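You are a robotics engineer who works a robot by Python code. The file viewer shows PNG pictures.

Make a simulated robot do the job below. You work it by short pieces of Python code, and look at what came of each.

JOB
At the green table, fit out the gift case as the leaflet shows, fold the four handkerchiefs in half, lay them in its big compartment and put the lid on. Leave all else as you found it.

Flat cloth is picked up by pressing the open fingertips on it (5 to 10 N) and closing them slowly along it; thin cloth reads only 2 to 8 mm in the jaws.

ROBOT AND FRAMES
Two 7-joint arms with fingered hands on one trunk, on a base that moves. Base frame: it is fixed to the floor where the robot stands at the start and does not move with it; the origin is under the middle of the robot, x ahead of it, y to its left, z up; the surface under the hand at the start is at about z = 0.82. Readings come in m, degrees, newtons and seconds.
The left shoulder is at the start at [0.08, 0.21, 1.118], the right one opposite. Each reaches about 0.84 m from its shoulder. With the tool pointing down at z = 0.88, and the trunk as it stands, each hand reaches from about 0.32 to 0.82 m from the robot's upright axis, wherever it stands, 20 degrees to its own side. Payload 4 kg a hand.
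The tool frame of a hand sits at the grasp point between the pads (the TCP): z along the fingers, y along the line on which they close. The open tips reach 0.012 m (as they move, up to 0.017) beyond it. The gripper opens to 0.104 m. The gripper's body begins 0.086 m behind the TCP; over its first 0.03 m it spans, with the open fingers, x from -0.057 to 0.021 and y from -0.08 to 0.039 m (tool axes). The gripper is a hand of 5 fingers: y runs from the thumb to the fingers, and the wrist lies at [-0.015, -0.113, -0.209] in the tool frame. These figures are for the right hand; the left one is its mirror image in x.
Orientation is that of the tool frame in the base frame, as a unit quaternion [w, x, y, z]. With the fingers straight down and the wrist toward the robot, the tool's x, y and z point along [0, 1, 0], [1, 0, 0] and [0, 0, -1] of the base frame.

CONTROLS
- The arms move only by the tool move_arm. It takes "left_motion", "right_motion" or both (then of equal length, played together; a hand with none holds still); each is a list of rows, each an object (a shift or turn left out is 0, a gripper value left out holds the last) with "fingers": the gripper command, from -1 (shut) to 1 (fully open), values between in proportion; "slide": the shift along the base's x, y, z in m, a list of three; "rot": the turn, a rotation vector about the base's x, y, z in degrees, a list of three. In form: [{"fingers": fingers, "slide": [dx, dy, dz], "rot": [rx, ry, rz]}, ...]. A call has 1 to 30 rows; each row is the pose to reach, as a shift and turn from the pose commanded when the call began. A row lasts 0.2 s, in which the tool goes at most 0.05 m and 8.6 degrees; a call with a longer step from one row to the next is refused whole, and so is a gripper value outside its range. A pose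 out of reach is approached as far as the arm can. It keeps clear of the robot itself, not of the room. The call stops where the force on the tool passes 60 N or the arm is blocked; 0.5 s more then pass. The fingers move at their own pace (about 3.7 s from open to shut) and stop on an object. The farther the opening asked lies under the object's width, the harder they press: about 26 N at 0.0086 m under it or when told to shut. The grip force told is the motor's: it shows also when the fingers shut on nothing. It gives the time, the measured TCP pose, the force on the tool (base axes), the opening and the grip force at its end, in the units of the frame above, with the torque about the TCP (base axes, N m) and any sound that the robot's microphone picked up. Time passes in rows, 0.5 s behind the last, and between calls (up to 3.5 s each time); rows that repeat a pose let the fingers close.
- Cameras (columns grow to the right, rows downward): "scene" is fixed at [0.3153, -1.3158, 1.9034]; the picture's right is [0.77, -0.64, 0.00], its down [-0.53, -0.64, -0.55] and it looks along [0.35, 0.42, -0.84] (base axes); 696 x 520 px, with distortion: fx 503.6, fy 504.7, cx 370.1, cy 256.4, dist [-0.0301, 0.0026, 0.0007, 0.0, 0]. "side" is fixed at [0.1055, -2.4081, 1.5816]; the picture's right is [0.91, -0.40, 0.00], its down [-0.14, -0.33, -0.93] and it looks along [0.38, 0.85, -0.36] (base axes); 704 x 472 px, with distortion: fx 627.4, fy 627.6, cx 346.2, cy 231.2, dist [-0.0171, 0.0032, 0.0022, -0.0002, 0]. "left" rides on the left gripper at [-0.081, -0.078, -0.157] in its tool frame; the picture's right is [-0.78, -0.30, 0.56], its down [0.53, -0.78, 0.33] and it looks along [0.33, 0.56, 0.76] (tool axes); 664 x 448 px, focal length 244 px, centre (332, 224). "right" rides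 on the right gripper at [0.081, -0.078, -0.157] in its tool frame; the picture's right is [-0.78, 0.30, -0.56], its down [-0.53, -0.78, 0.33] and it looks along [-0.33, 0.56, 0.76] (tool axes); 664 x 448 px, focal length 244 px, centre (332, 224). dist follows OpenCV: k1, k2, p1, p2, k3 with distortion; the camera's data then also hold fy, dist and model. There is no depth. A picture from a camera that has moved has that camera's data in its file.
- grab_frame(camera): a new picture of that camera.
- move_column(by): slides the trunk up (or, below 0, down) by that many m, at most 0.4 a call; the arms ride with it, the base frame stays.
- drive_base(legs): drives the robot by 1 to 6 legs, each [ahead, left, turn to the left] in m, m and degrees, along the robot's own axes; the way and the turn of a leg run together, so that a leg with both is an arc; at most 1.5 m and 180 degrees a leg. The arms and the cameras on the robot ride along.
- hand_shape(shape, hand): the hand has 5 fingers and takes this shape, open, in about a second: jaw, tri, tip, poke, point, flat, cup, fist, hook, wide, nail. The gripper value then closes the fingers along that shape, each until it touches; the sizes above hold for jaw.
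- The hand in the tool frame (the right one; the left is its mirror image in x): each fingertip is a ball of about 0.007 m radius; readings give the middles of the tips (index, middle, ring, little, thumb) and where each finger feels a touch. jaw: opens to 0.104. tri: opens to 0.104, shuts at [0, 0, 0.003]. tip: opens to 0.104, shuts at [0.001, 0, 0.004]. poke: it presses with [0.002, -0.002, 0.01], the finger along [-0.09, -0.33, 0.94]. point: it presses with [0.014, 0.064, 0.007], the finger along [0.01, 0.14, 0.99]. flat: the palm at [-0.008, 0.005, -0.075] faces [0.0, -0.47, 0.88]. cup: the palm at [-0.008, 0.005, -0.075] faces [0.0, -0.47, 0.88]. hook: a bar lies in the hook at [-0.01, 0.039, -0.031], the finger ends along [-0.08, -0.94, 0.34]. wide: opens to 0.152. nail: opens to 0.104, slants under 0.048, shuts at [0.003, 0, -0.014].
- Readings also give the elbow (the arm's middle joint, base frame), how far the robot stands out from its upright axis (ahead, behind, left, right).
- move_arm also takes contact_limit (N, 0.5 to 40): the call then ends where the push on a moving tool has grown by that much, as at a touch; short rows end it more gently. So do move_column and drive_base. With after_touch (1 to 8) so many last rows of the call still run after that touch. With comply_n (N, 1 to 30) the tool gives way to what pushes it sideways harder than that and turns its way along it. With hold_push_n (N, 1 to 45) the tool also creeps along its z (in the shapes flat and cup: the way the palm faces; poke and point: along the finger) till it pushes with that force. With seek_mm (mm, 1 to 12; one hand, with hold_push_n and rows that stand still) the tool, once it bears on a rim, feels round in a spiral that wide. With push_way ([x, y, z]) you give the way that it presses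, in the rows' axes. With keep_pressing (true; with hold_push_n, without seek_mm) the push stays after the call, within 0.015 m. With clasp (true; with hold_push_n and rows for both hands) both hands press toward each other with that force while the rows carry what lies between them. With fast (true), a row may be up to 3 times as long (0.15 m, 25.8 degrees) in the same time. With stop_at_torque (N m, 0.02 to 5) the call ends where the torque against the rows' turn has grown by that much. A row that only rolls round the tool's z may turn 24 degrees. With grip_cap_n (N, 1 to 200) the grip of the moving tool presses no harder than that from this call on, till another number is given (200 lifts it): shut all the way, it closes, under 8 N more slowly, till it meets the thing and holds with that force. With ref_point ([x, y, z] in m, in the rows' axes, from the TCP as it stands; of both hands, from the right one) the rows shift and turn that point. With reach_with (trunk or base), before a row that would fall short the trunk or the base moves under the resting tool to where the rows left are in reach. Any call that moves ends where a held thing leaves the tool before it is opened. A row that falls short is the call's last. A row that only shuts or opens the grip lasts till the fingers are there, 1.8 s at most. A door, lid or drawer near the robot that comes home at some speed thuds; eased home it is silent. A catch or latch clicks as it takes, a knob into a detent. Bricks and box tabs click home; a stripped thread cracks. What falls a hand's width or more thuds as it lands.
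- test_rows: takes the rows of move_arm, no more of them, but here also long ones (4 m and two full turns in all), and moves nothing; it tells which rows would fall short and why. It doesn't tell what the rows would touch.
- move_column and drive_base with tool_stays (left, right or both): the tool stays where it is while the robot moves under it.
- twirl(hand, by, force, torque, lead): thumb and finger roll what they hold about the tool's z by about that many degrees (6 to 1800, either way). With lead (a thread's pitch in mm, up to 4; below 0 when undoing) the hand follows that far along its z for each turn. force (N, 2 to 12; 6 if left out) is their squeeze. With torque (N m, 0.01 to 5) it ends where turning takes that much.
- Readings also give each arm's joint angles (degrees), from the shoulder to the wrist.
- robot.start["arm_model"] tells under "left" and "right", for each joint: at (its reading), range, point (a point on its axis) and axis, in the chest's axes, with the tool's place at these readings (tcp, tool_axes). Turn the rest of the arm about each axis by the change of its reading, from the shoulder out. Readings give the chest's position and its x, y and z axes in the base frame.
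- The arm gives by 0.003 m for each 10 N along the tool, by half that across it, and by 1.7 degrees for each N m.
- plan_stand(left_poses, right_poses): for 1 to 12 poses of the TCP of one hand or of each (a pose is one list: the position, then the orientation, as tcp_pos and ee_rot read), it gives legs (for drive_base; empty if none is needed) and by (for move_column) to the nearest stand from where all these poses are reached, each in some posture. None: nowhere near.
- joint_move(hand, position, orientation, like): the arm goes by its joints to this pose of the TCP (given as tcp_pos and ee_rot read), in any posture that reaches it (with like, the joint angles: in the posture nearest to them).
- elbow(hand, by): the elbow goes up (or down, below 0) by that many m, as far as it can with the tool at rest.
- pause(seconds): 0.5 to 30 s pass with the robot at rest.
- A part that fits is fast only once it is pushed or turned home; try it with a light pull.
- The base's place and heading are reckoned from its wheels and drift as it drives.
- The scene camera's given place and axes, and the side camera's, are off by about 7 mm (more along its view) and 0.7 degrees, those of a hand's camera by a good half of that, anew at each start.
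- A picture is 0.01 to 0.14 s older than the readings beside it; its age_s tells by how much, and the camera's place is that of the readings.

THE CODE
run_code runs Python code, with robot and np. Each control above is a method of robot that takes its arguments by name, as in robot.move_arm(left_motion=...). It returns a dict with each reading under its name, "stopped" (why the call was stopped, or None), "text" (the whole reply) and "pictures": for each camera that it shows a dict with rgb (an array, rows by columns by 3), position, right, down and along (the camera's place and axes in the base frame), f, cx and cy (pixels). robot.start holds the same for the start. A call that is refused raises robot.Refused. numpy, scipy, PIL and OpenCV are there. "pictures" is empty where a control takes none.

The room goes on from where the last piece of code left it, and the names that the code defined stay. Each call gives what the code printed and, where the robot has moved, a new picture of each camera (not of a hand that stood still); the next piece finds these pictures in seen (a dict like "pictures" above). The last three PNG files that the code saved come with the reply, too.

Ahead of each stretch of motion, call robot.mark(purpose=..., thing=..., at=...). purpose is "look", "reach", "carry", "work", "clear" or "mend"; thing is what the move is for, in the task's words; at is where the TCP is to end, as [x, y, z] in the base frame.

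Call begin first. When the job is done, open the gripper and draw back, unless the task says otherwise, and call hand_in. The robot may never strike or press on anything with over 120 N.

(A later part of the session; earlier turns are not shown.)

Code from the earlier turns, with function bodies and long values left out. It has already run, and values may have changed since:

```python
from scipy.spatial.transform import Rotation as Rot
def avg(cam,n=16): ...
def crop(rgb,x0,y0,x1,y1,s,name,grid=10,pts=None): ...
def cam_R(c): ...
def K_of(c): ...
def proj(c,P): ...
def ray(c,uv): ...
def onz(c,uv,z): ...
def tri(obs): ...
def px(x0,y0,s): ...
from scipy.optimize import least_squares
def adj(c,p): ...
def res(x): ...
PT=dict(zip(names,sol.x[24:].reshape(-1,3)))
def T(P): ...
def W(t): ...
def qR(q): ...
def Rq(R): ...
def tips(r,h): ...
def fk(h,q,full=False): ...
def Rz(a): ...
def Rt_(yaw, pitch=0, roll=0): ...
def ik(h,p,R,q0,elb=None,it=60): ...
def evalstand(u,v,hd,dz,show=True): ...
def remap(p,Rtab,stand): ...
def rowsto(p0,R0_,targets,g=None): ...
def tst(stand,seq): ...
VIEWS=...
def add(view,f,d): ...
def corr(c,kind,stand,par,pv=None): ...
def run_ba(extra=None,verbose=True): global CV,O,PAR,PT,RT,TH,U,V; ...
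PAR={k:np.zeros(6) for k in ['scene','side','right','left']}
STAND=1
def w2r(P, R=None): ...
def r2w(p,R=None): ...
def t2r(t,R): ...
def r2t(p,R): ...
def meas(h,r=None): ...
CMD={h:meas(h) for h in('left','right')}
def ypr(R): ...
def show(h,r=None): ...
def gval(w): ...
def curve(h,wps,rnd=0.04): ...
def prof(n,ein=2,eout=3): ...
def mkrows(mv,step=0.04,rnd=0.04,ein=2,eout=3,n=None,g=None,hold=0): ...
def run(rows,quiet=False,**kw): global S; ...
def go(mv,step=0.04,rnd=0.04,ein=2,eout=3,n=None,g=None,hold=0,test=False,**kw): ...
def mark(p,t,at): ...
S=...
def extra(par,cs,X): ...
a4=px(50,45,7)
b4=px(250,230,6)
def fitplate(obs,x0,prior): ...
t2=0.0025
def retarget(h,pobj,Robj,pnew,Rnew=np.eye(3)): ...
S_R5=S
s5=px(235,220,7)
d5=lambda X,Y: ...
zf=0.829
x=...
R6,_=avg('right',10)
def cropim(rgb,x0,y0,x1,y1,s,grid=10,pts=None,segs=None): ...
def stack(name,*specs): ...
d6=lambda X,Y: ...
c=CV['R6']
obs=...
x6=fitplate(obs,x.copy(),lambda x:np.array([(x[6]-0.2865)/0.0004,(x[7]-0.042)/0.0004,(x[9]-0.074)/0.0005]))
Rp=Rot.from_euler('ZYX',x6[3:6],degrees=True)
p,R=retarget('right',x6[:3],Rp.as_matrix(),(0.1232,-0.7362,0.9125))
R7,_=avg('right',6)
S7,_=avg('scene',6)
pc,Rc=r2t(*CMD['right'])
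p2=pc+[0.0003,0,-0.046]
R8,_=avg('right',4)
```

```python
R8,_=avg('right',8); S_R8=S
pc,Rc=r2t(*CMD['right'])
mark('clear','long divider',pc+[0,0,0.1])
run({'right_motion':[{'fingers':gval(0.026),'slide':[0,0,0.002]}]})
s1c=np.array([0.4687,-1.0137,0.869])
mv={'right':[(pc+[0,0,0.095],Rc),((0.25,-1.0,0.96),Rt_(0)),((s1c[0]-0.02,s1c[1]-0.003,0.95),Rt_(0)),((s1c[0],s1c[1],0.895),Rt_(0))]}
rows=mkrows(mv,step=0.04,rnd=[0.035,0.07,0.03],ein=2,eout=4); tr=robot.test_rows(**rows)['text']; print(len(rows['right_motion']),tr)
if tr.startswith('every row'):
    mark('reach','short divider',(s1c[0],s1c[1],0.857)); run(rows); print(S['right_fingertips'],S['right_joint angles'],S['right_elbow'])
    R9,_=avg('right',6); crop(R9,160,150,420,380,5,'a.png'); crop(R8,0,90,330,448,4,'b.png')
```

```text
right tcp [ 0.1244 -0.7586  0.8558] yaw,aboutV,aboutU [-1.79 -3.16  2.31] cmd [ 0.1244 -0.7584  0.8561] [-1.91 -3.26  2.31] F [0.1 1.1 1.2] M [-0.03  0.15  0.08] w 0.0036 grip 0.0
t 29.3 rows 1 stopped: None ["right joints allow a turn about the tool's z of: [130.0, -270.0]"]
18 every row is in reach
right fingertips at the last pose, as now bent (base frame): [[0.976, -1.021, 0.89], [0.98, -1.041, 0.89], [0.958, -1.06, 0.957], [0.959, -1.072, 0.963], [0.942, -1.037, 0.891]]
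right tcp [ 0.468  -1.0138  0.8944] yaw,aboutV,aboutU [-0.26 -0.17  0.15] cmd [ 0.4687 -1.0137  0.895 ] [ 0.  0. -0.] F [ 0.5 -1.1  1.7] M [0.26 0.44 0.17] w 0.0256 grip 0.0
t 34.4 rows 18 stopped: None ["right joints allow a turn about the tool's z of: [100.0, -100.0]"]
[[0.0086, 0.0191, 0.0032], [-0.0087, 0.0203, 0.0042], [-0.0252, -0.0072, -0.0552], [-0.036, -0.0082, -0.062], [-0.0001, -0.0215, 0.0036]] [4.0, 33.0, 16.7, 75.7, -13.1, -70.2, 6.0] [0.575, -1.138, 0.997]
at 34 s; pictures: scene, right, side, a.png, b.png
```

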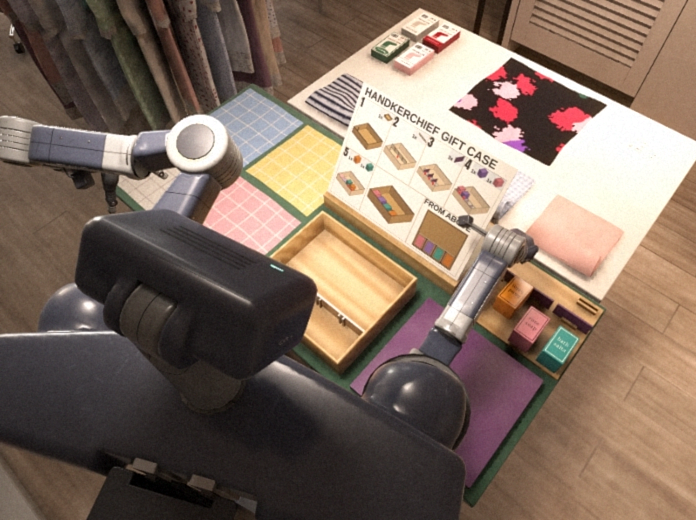

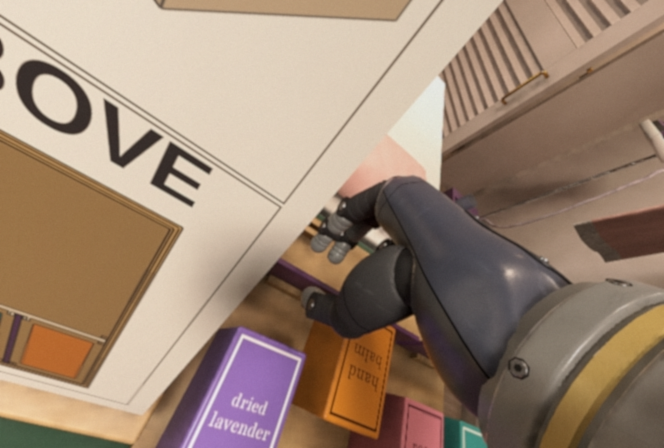

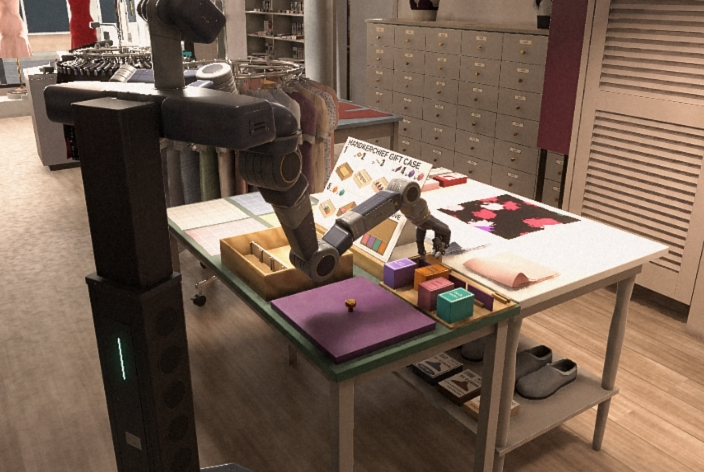

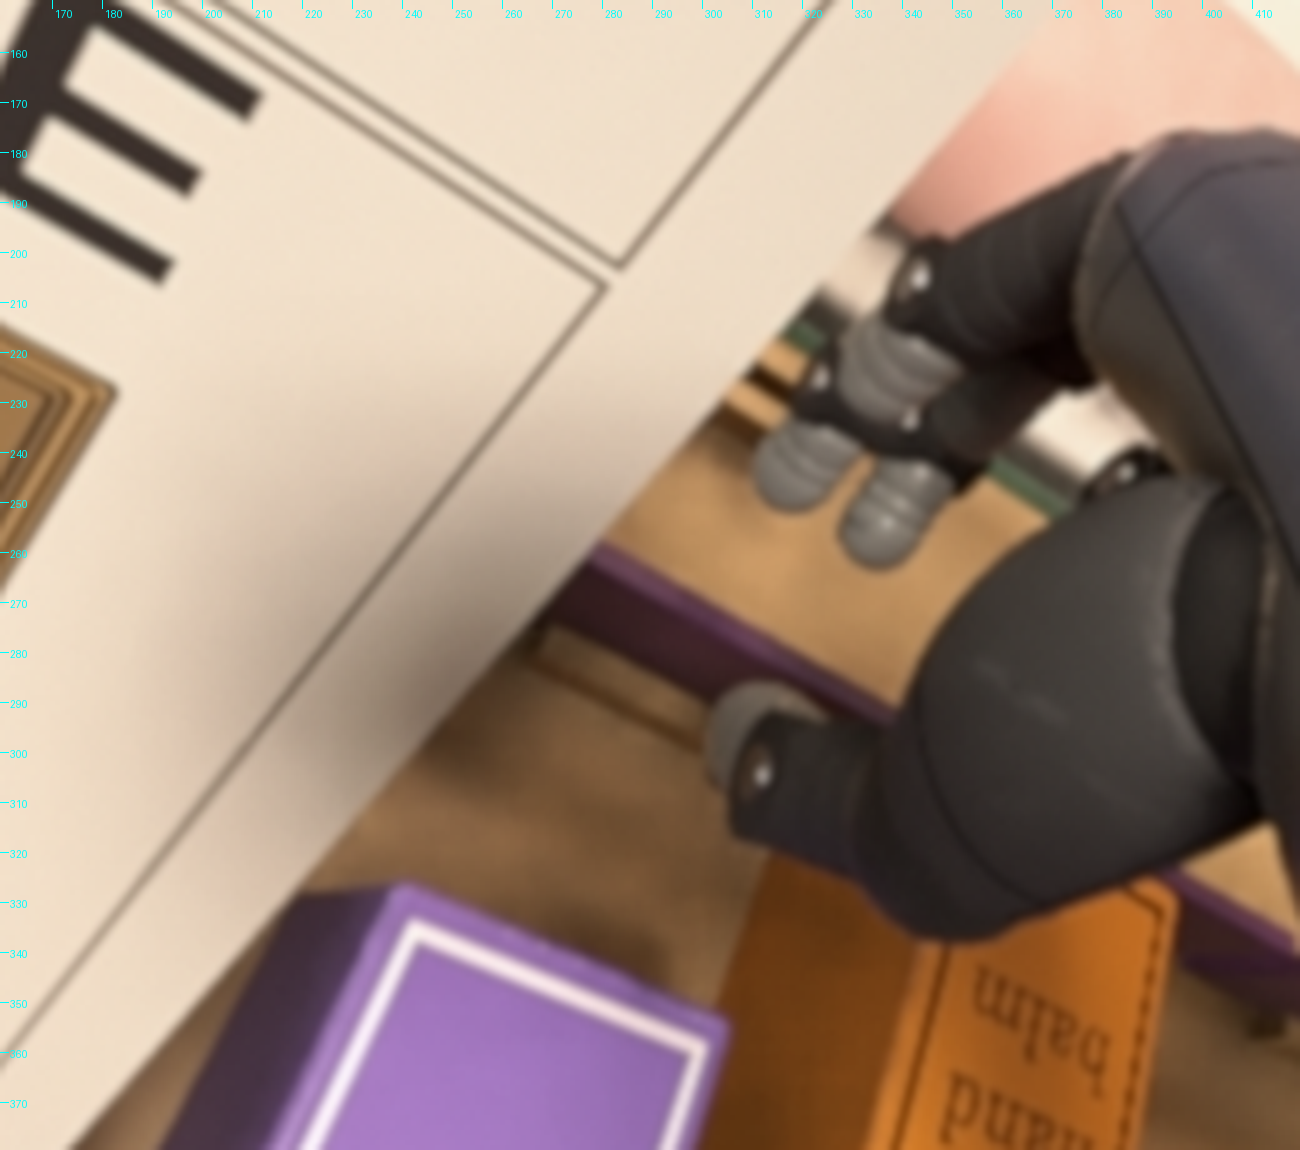

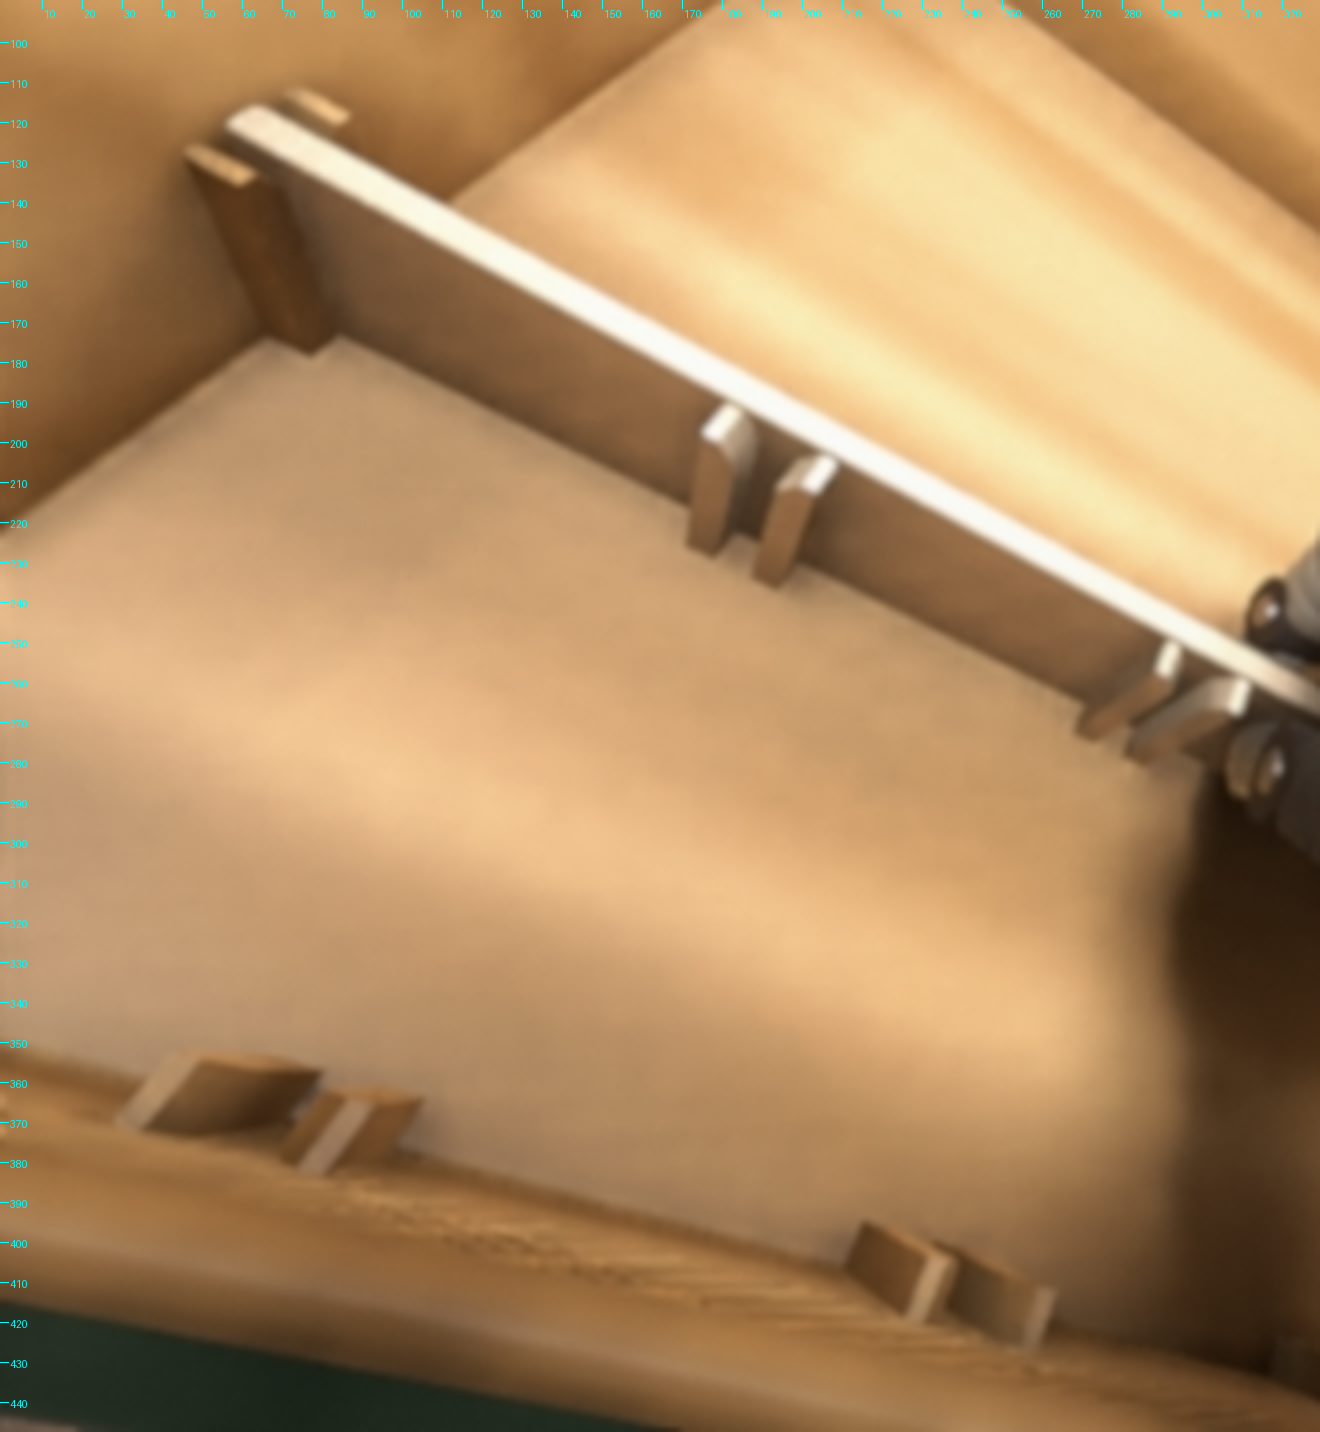

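```python
VIEWS['R8']=(R8,'right',1); b8=px(0,90,4); a9=px(160,150,5)
add('R8',b8,{'rib1':(220,165),'rib2':(318,106),'n1':(156,1092),'n2':(337,1137),'n3':(928,1290),'n4':(1039,1320)})
run_ba(extra,False); c=CV['R8']
for k in ['rib1','rib2','n1','n2','n3','n4','s1_l','s2_r','s3_l','s3_r']: print(k,T(PT[k]))
for p in [(720,423),(818,473),(1168,660),(1238,696)]: print('long ribs',T(onz(c,b8(*p),0.8675)))
for p in [(340,336),(690,508),(1087,704),(0,532),(266,338)]: print('floor',T(onz(c,b8(*p),0.8275)))
for p in [(430,1150),(845,1265),(1100,1330)]: print('near wall',T(onz(c,b8(*p),0.8275)))
def hc(p,h='right'): return corr(p,h,STAND,PAR)
for p in [(600,550),(885,715)]: print('s1',T(onz(hc(R9),a9(*p),0.869)))
for p in [(400,878),(733,1018)]: print('violet',T(onz(hc(R9),a9(*p),0.887)))
gp=(0.4684,-1.0140,0.857)
go({'right':[(gp,Rt_(0))]},step=0.02,g=gval(0.02))
run({'right_motion':[{'fingers':-1.0}]}); print(S['right_fingertips'])
```

```text
rib1 [ 0.1161 -0.5951  0.8681]
rib2 [ 0.13   -0.5952  0.8686]
n1 [ 0.0316 -0.6559  0.8689]
n2 [ 0.0318 -0.6699  0.8687]
n3 [ 0.0317 -0.7298  0.867 ]
n4 [ 0.0318 -0.7428  0.8701]
s1_l [ 0.4694 -0.9699  0.8677]
s2_r [ 0.4681 -1.1586  0.8687]
s3_l [ 0.4687 -1.1686  0.8692]
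s3_r [ 0.4688 -1.2581  0.8686]
long ribs [ 0.1174 -0.6546  0.8675]
long ribs [ 0.1177 -0.6687  0.8675]
long ribs [ 0.1175 -0.7288  0.8675]
long ribs [ 0.1177 -0.7428  0.8675]
floor [ 0.121  -0.5974  0.8275]
floor [ 0.1214 -0.6506  0.8275]
floor [ 0.1217 -0.7283  0.8275]
floor [ 0.0774 -0.5916  0.8275]
floor [ 0.1155 -0.5916  0.8275]
near wall [ 0.0299 -0.6745  0.8275]
near wall [ 0.0294 -0.7287  0.8275]
near wall [ 0.0296 -0.7701  0.8275]
s1 [ 0.4687 -0.9874  0.869 ]
s1 [ 0.4681 -1.0471  0.869 ]
violet [ 0.412  -0.9774  0.887 ]
violet [ 0.4125 -1.0268  0.887 ]
right tcp [ 0.4676 -1.0141  0.8563] yaw,aboutV,aboutU [-0.26 -0.09  0.07] cmd [ 0.4684 -1.014   0.857 ] [ 0.  0. -0.] F [1.2 0.8 1.7] M [-0.08  0.43  0.07] w 0.0199 grip 0.1
t 35.5 rows 3 stopped: None ["right joints allow a turn about the tool's z of: [90.0, -100.0]"]
right tcp [ 0.4687 -1.0145  0.8564] yaw,aboutV,aboutU [-0.19 -0.17  0.15] cmd [ 0.4684 -1.014   0.857 ] [ 0.  0. -0.] F [ 3.3 -0.1  1.3] M [0.08 0.18 0.1 ] w 0.0009 grip 26.0
t 37.2 rows 1 stopped: None ['right_touch: [[0.0024, 0.0041, 0.0033], [-0.0058, 0.0038, 0.0044], -, -, [-0.0002, -0.0026, 0.002]]', "right joints allow a turn about the tool's z of: [90.0, -100.0]"]
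[[0.0034, 0.0054, 0.0026], [-0.0073, 0.0054, 0.0041], [-0.0254, -0.0072, -0.0614], [-0.0361, -0.0079, -0.0672], [0.0008, -0.0072, 0.0013]]
at 37 s; pictures: scene, right, side
```

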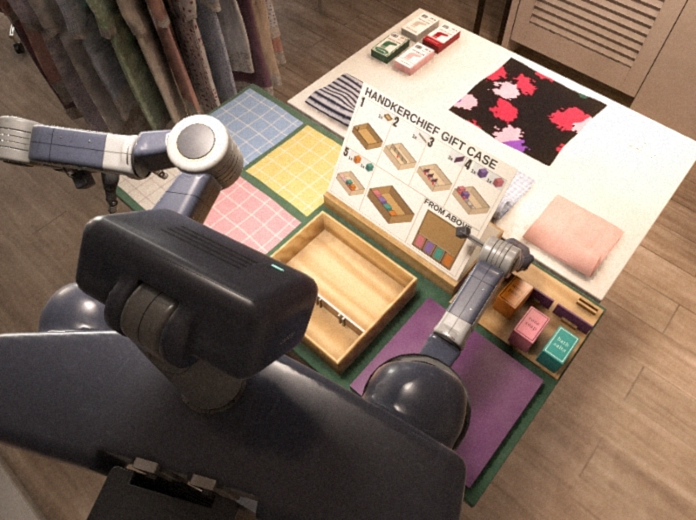

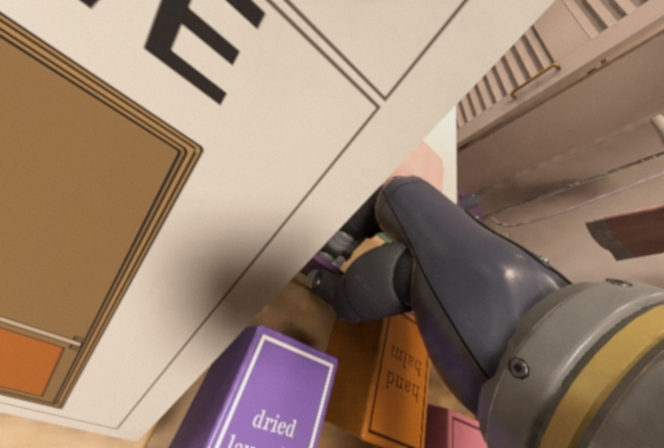

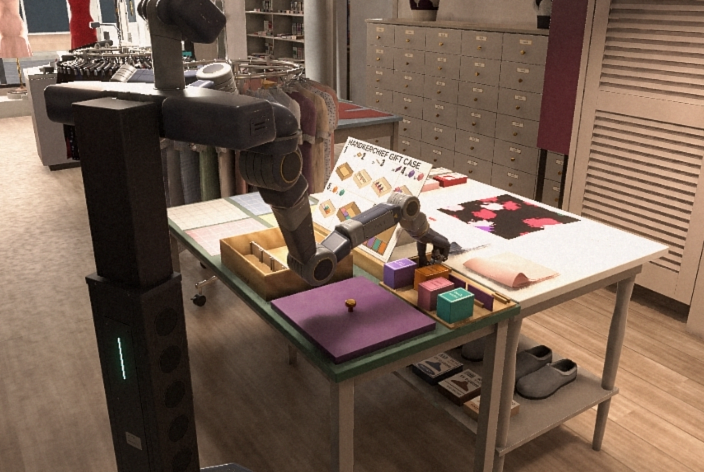

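```python
SLOT=[(0.0753,-0.6623),(0.0753,-0.7361),(0.0753,-0.8100)]
tg=(SLOT[0][0],SLOT[0][1],0.935)
mv={'right':[((gp[0],gp[1],0.90),Rt_(0)),((0.455,-1.025,0.95),Rt_(0)),((0.27,-1.0,0.96),Rt_(25)),((0.085,-0.70,0.96),Rt_(86)),(tg,Rt_(90))]}
rows=mkrows(mv,step=0.04,rnd=[0.02,0.03,0.08,0.03],ein=3,eout=4); tr=robot.test_rows(**rows)['text']; print(len(rows['right_motion']),tr)
if tr.startswith('every row'):
    mark('carry','short divider',tg); run(rows); print(S['right_fingertips'],S['right_joint angles'],S['right_elbow'])
    R10,_=avg('right',8); D10,_=avg('side',6); S10,_=avg('scene',6)
    crop(R10,190,170,400,350,7,'a.png'); stack('b.png',(S10,235,210,365,320,8),(D10,215,205,335,285,8))
```

```text
21 every row is in reach
right fingertips at the last pose, as now bent (base frame): [[0.511, -0.745, 0.931], [0.522, -0.743, 0.93], [0.541, -0.753, 0.995], [0.552, -0.753, 1.001], [0.515, -0.758, 0.932]]
right tcp [ 0.0753 -0.6624  0.9345] yaw,aboutV,aboutU [89.79 -0.11 -0.01] cmd [ 0.0753 -0.6623  0.935 ] [90.  0.  0.] F [-0.4 -1.6 -2.1] M [ 0.37 -0.11 -0.12] w 0.0001 grip 26.0
t 42.6 rows 21 stopped: None ['right_touch: [[0.0076, 0.0032, 0.0027], [-0.0091, 0.0022, 0.0042], -, -, [-0.0015, -0.002, 0.0028]]', "right joints allow a turn about the tool's z of: [190.0, -140.0]"]
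[[0.0076, 0.0071, 0.004], [-0.0093, 0.0059, 0.0049], [-0.0241, -0.0034, -0.0645], [-0.0365, -0.0052, -0.0706], [0.0001, -0.0067, 0.002]] [-32.4, 26.9, -9.4, 92.2, 16.9, -83.4, -17.7] [0.5, -1.112, 0.982]
at 43 s; pictures: scene, right, side, a.png, b.png
```

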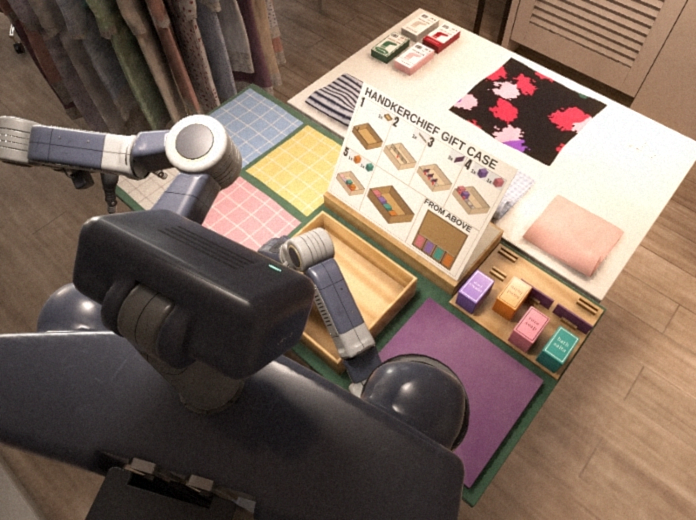

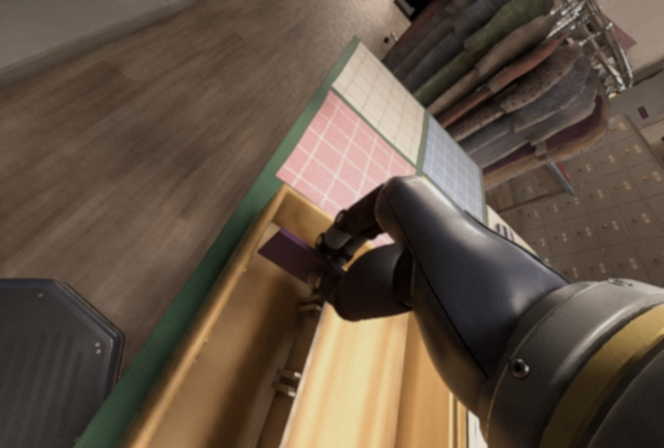

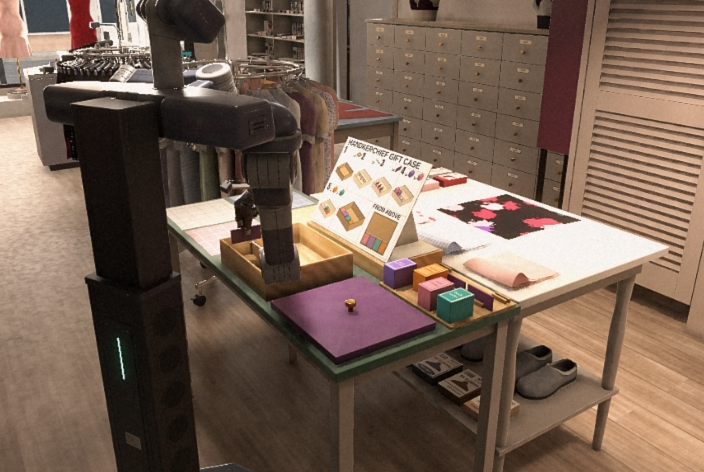

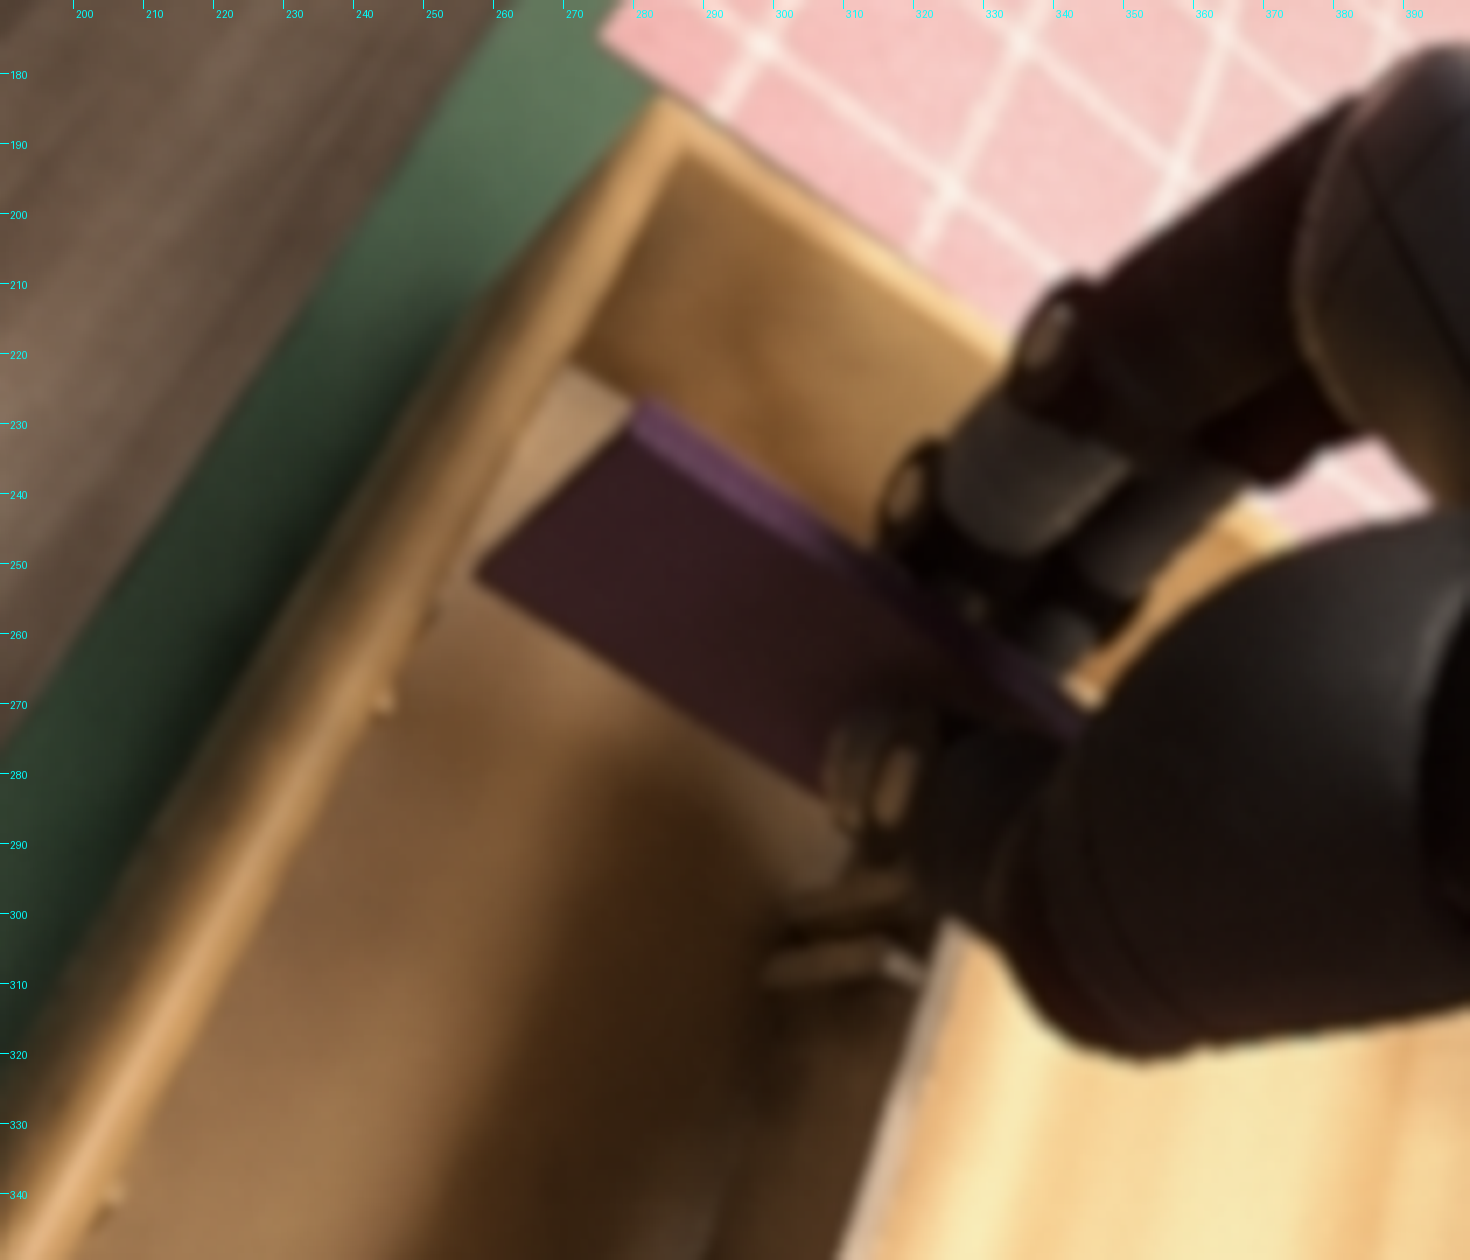

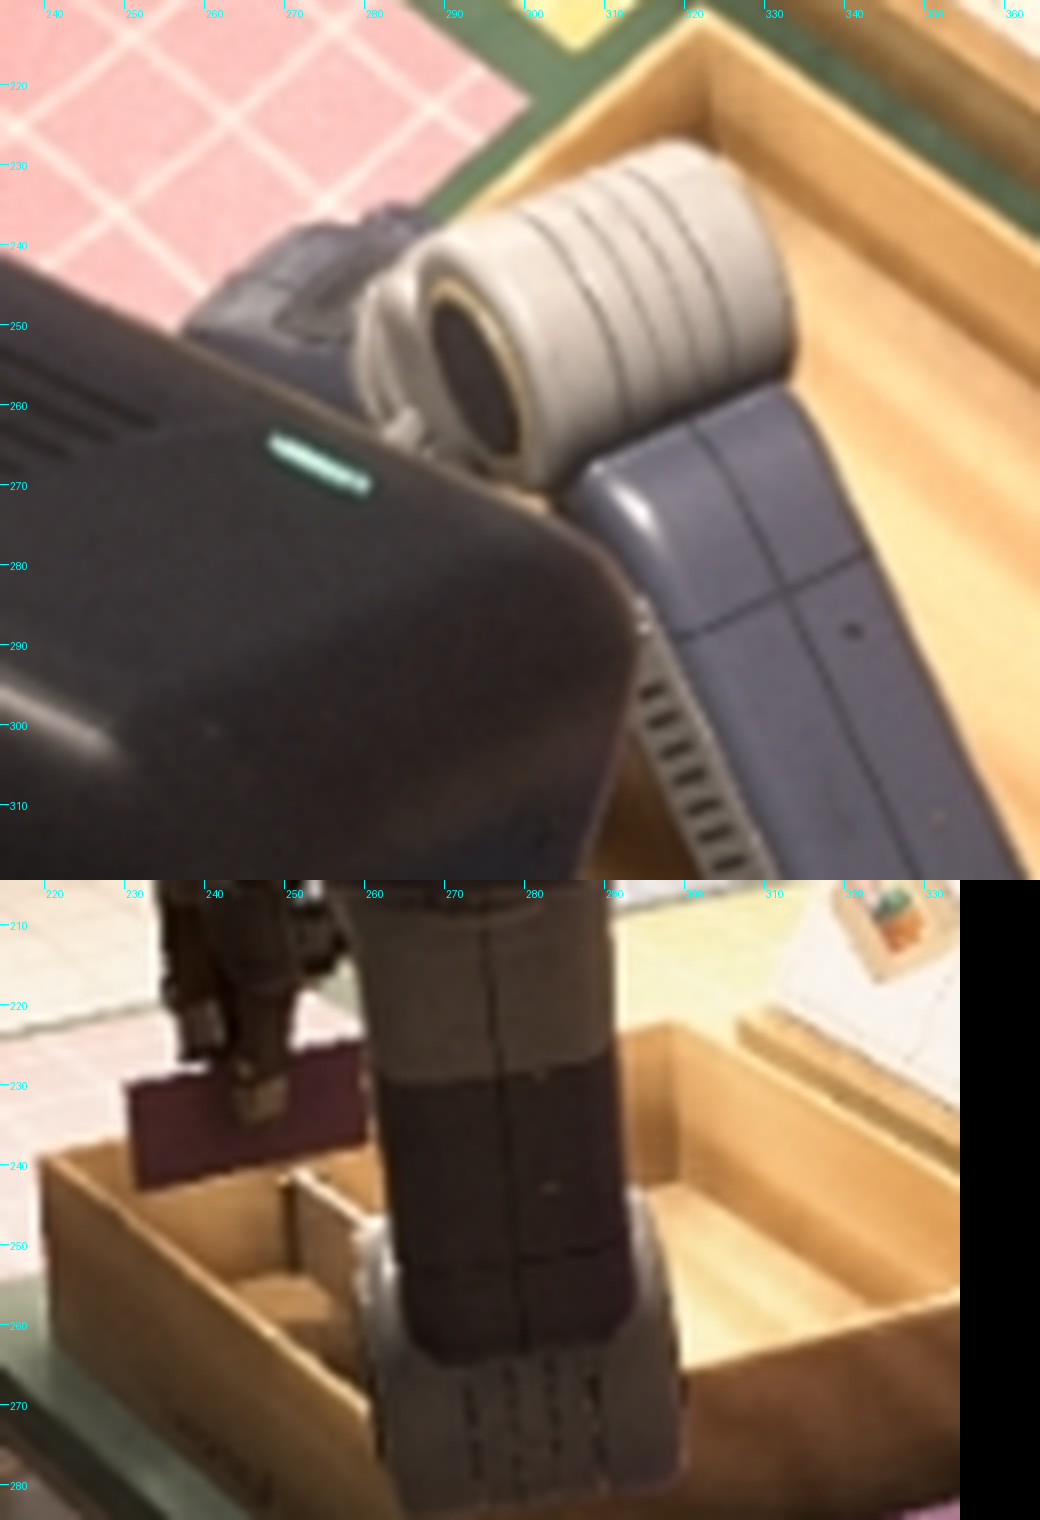

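```python
VIEWS['R10']=(R10,'right',1); a10=px(190,170,7); d10=lambda X,Y:px(215,205,8)(X,Y-880)
add('R10',a10,{'case_nl':(668,92),'p_nr':(597,36),'lr2':(902,968)}); add('R8',b8,{'lr2':(818,473)})
run_ba(extra); print(T(PT['lr2']),T(PT['case_nl']))
def linedist(c,A,B,uv):
    a,b=proj(c,[A,B]); d=(b-a)/np.linalg.norm(b-a); e=np.array(uv)-a; return d[0]*e[1]-d[1]*e[0]
LS,HS=0.0880,0.042
def fitshort(pobs,lobs,hand,x0=None):
    ph,Rh=hand
    def P(x,m): return W(x[:3]+Rot.from_euler('ZYX',x[3:6],degrees=True).apply(m))
    def res(x):
        r=[(proj(c,P(x,m))[0]-uv)/s for c,m,uv,s in pobs]+[[linedist(c,P(x,m1),P(x,m2),uv)/s] for c,m1,m2,uv,s in lobs]
        Rp=Rot.from_euler('ZYX',x[3:6],degrees=True).as_matrix(); loc=Rp.T@(ph+Rh@[0,0,0.003]-x[:3])
        return np.r_[np.concatenate(r),loc[0]/0.0008,loc[1]/0.002,(loc[2]+0.015)/0.0015]
    so=least_squares(res,np.r_[ph+[0,0,0.012],90,0,0],x_scale='jac'); cov=np.linalg.inv(so.jac.T@so.jac); x=so.x
    print('fit',x,'\n sd',np.sqrt(np.diag(cov)),'\n res',so.fun.round(1))
    Rp=Rot.from_euler('ZYX',x[3:6],degrees=True)
    print(' bottom ends',[x[:3]+Rp.apply([0,e*LS/2,-HS]) for e in(1,-1)]); return x[:3],Rp.as_matrix()
cTN,cTF,cBN=[-t2,LS/2,0],[t2,LS/2,0],[-t2,LS/2,-HS]; eTN,eTF,eBN=[-t2,-LS/2,0],[t2,-LS/2,0],[-t2,-LS/2,-HS]
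c=CV['R10']; d=CV['side']
pobs=[(c,cTN,a10(628,432),.5),(c,cTF,a10(652,395),.5),(c,cBN,a10(472,576),.4),(d,cTF,d10(123,1083),.5),(d,cBN,d10(136,1193),.5)]
lobs=[(c,cBN,eBN,a10(822,800),.3),(c,cTF,eTF,a10(865,545),.4),(c,cTF,eTF,a10(1092,712),.4),(c,cTN,eTN,a10(800,555),.5),(d,cTF,eTF,d10(345,1039),.4),(d,cBN,eBN,d10(355,1145),.4)]
po,Ro=fitshort(pobs,lobs,r2t(*meas('right')))
```

```text
TH 9.428818916347467 rms 0.53047261039255
scene [-0.0049  0.0012  0.0033] [-0.7263  0.3822 -0.1764]
side [-0.0003 -0.0001  0.005 ] [-0.1846  0.1165  0.0982]
right [0.0047 0.0009 0.004 ] [0.2375 0.5079 0.1218]
left [ 0.0008  0.0016 -0.0011] [-0.3067  0.2542  0.0774]
stand 1 [ 0.0035 -0.0007] 0.1776483915672084
scene 0.25 []
side 0.31 [('b_fr', np.float64(1.2))]
right 0.15 []
left 0.16 []
L1 0.26 []
R1 0.29 []
R2 0.19 []
R4 0.25 []
R5 0.2 []
R6 0.15 []
R8 0.15 []
R10 0.31 []
[ 0.1178 -0.6686  0.8677] [ 0.0228 -0.5846  0.897 ]
fit [ 0.0735 -0.6614  0.9479 85.4869  3.905  -1.1859] 
 sd [0.0002 0.0004 0.0007 0.4455 0.4181 0.4943] 
 res [ 0.   0.4 -0.2  0.2  0.3 -0.8 -0.2 -0.4  0.9  0.8 -0.5 -0.7  1.   0.3  0.8 -1.7  0.2 -1.  -1. ]
 bottom ends [array([ 0.0303, -0.661 ,  0.9051]), array([ 0.118 , -0.6678,  0.9069])]
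at 43 s; pictures: none, as the robot has not moved
```

```python
R90=Rz(90)
pA,RA=retarget('right',po,Ro,(SLOT[0][0]+0.003,SLOT[0][1],0.940),R90); pB,RB=retarget('right',po,Ro,(SLOT[0][0]+0.0002,SLOT[0][1],0.9145),R90); print(pB,ypr(RB))
mark('carry','short divider',pB)
go({'right':[(pA,RA),(pB,RB)]},n=6,rnd=0.008); print(S['right_fingertips'])
R11,_=avg('right',8); D11,_=avg('side',6)
crop(R11,190,170,400,350,7,'a.png'); crop(D11,215,205,335,285,8,'b.png')
```

```text
[ 0.0776 -0.6623  0.9015] [94.4624 -3.9859  0.8759]
right tcp [ 0.0775 -0.6621  0.9007] yaw,aboutV,aboutU [94.29 -4.25  0.77] cmd [ 0.0776 -0.6623  0.9015] [94.46 -3.99  0.88] F [ 1.2 -1.3 -1.2] M [0.18 0.05 0.13] w 0.0001 grip 26.2
t 44.2 rows 6 stopped: None ['right_touch: [[0.0084, 0.0028, 0.0031], [-0.0094, 0.002, 0.0045], -, -, [-0.0013, -0.0021, 0.0035]]', "right joints allow a turn about the tool's z of: [200.0, -150.0]"]
[[0.0076, 0.0071, 0.004], [-0.0093, 0.0059, 0.0049], [-0.0241, -0.0034, -0.0645], [-0.0365, -0.0052, -0.0706], [0.0001, -0.0067, 0.002]]
at 44 s; pictures: scene, right, side, a.png, b.png
```

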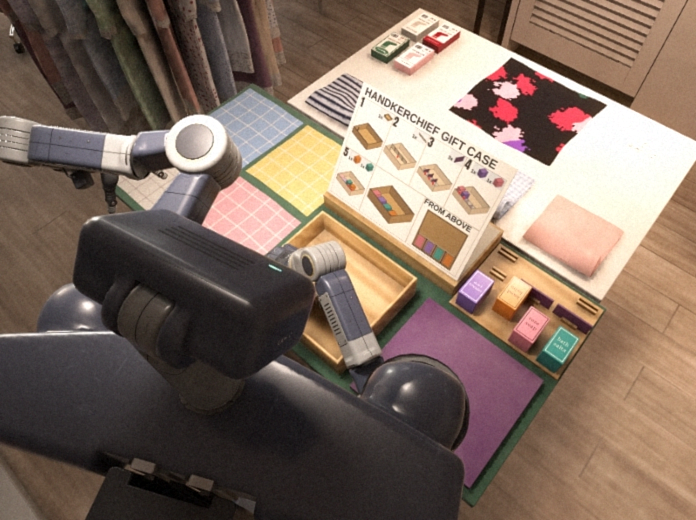

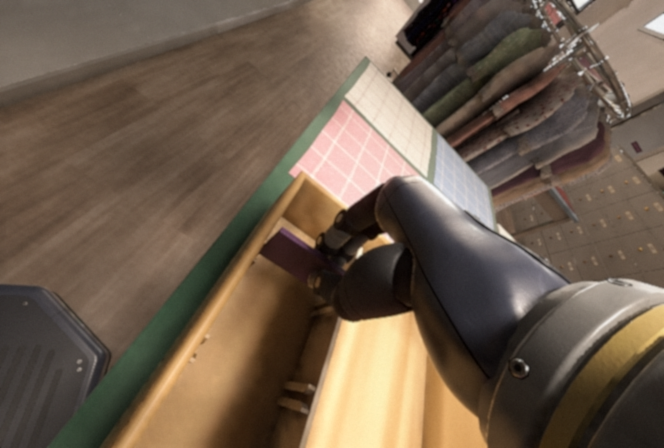

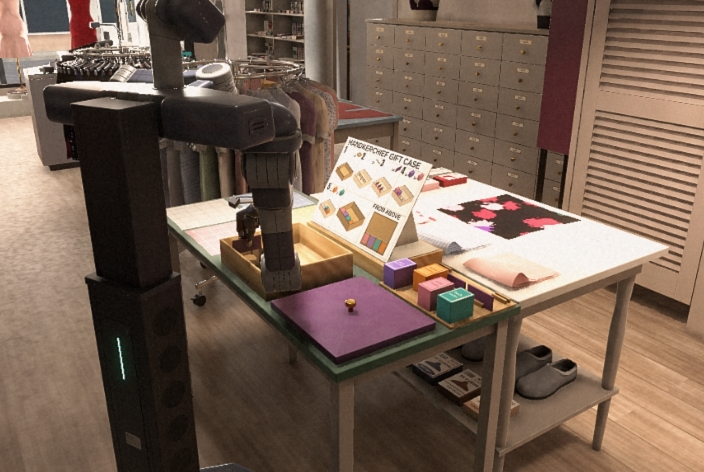

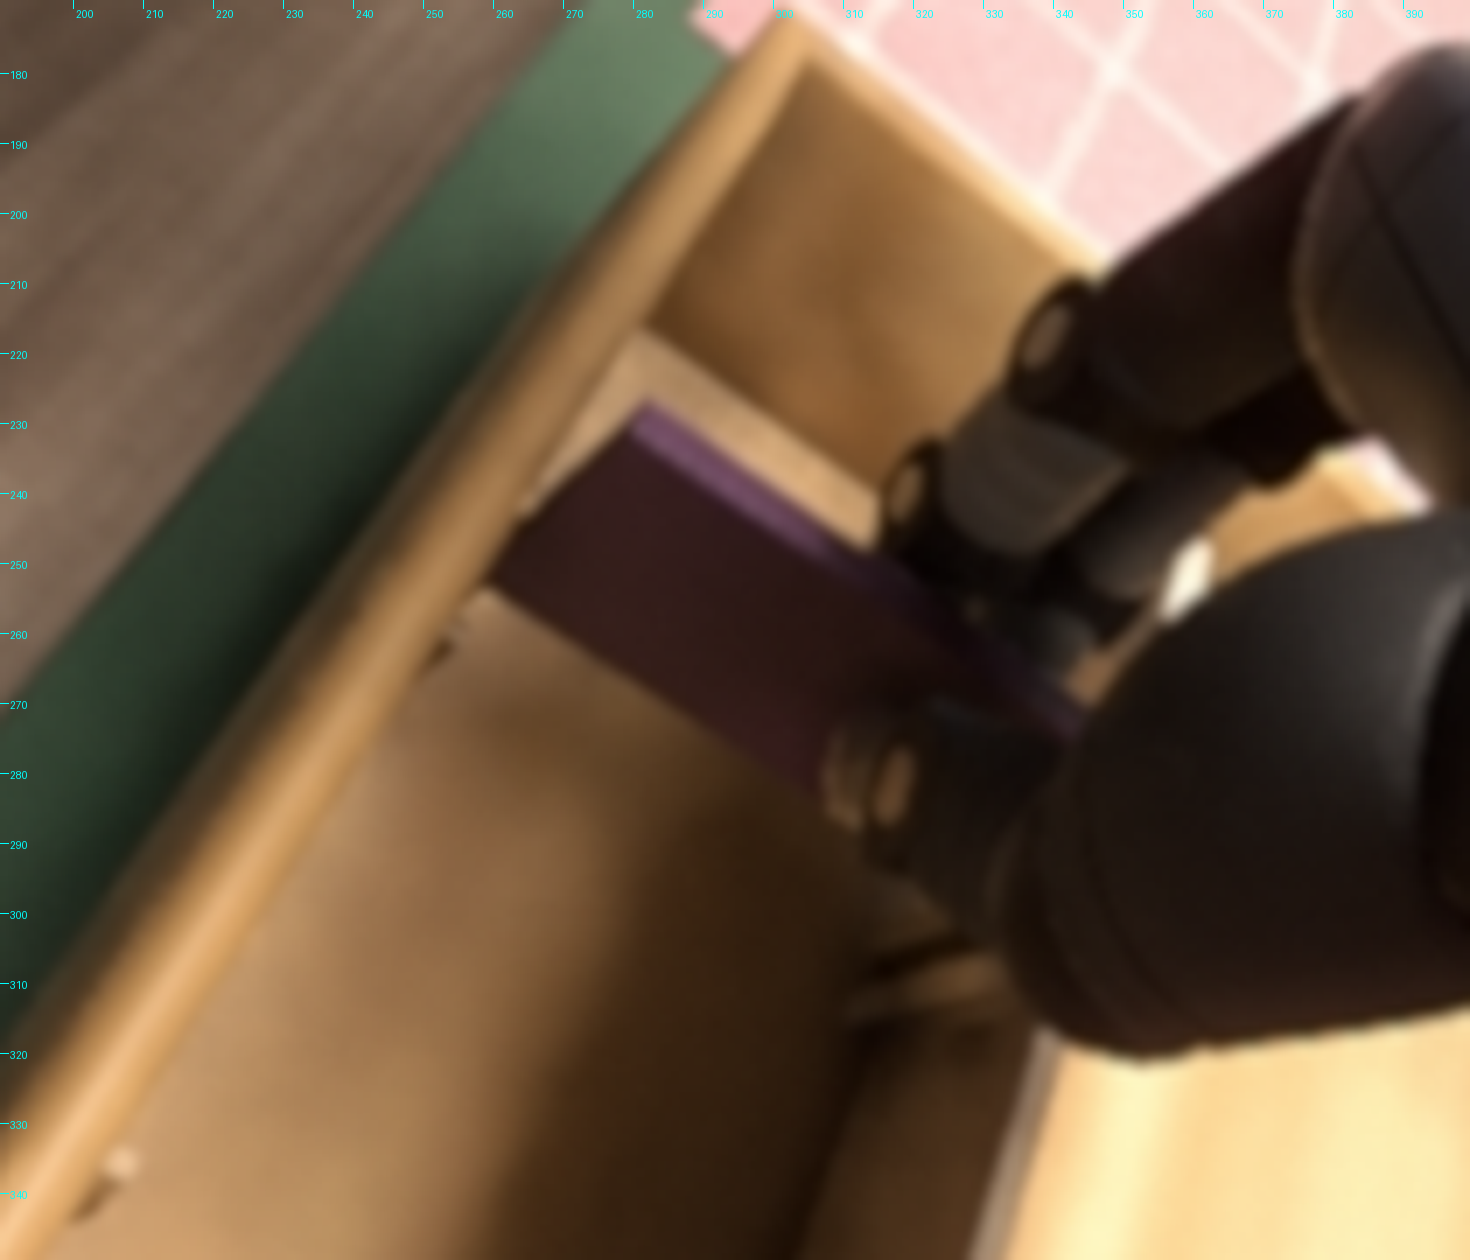

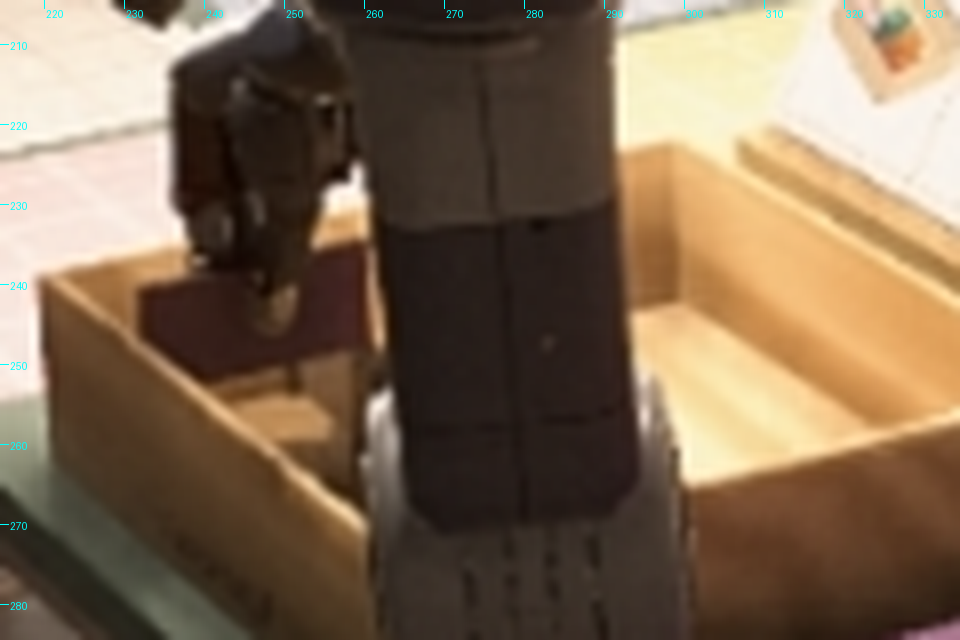

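```python
pc,Rc=r2t(*CMD['right']); p2=pc+[0,0,-0.0475]
mark('work','short divider into its grooves',p2)
go({'right':[(p2,Rc)]},step=0.006,ein=0,eout=2,contact_limit=10); print(S['right_elbow'])
R12,_=avg('right',4); crop(R12,190,170,400,350,7,'a.png')
```

```text
right tcp [ 0.0781 -0.6618  0.8751] yaw,aboutV,aboutU [94.64 -4.45  0.5 ] cmd [ 0.0781 -0.6618  0.8751] [94.64 -4.45  0.5 ] F [ 0.   2.  -0.1] M [-0.04 -0.03 -0.25] w 0.0006 grip 26.0
t 46.4 rows 9 stopped: stopped in row 7 (right hand): the force on the tool changed by as much as was asked; the commanded pose now lies on the row's line, as far along as the tool got ['right_touch: [[0.0075, 0.003, 0.003], [-0.0093, 0.0026, 0.0033], -, -, [-0.0008, -0.0029, 0.003]]', "right joints allow a turn about the tool's z of: [190.0, -150.0]", "stopped in row 7 (right hand): the force on the tool changed by as much as was asked; the commanded pose now lies on the row's line, as far along as the tool got"]
[0.491, -1.145, 0.97]
at 46 s; pictures: scene, right, side, a.png
```

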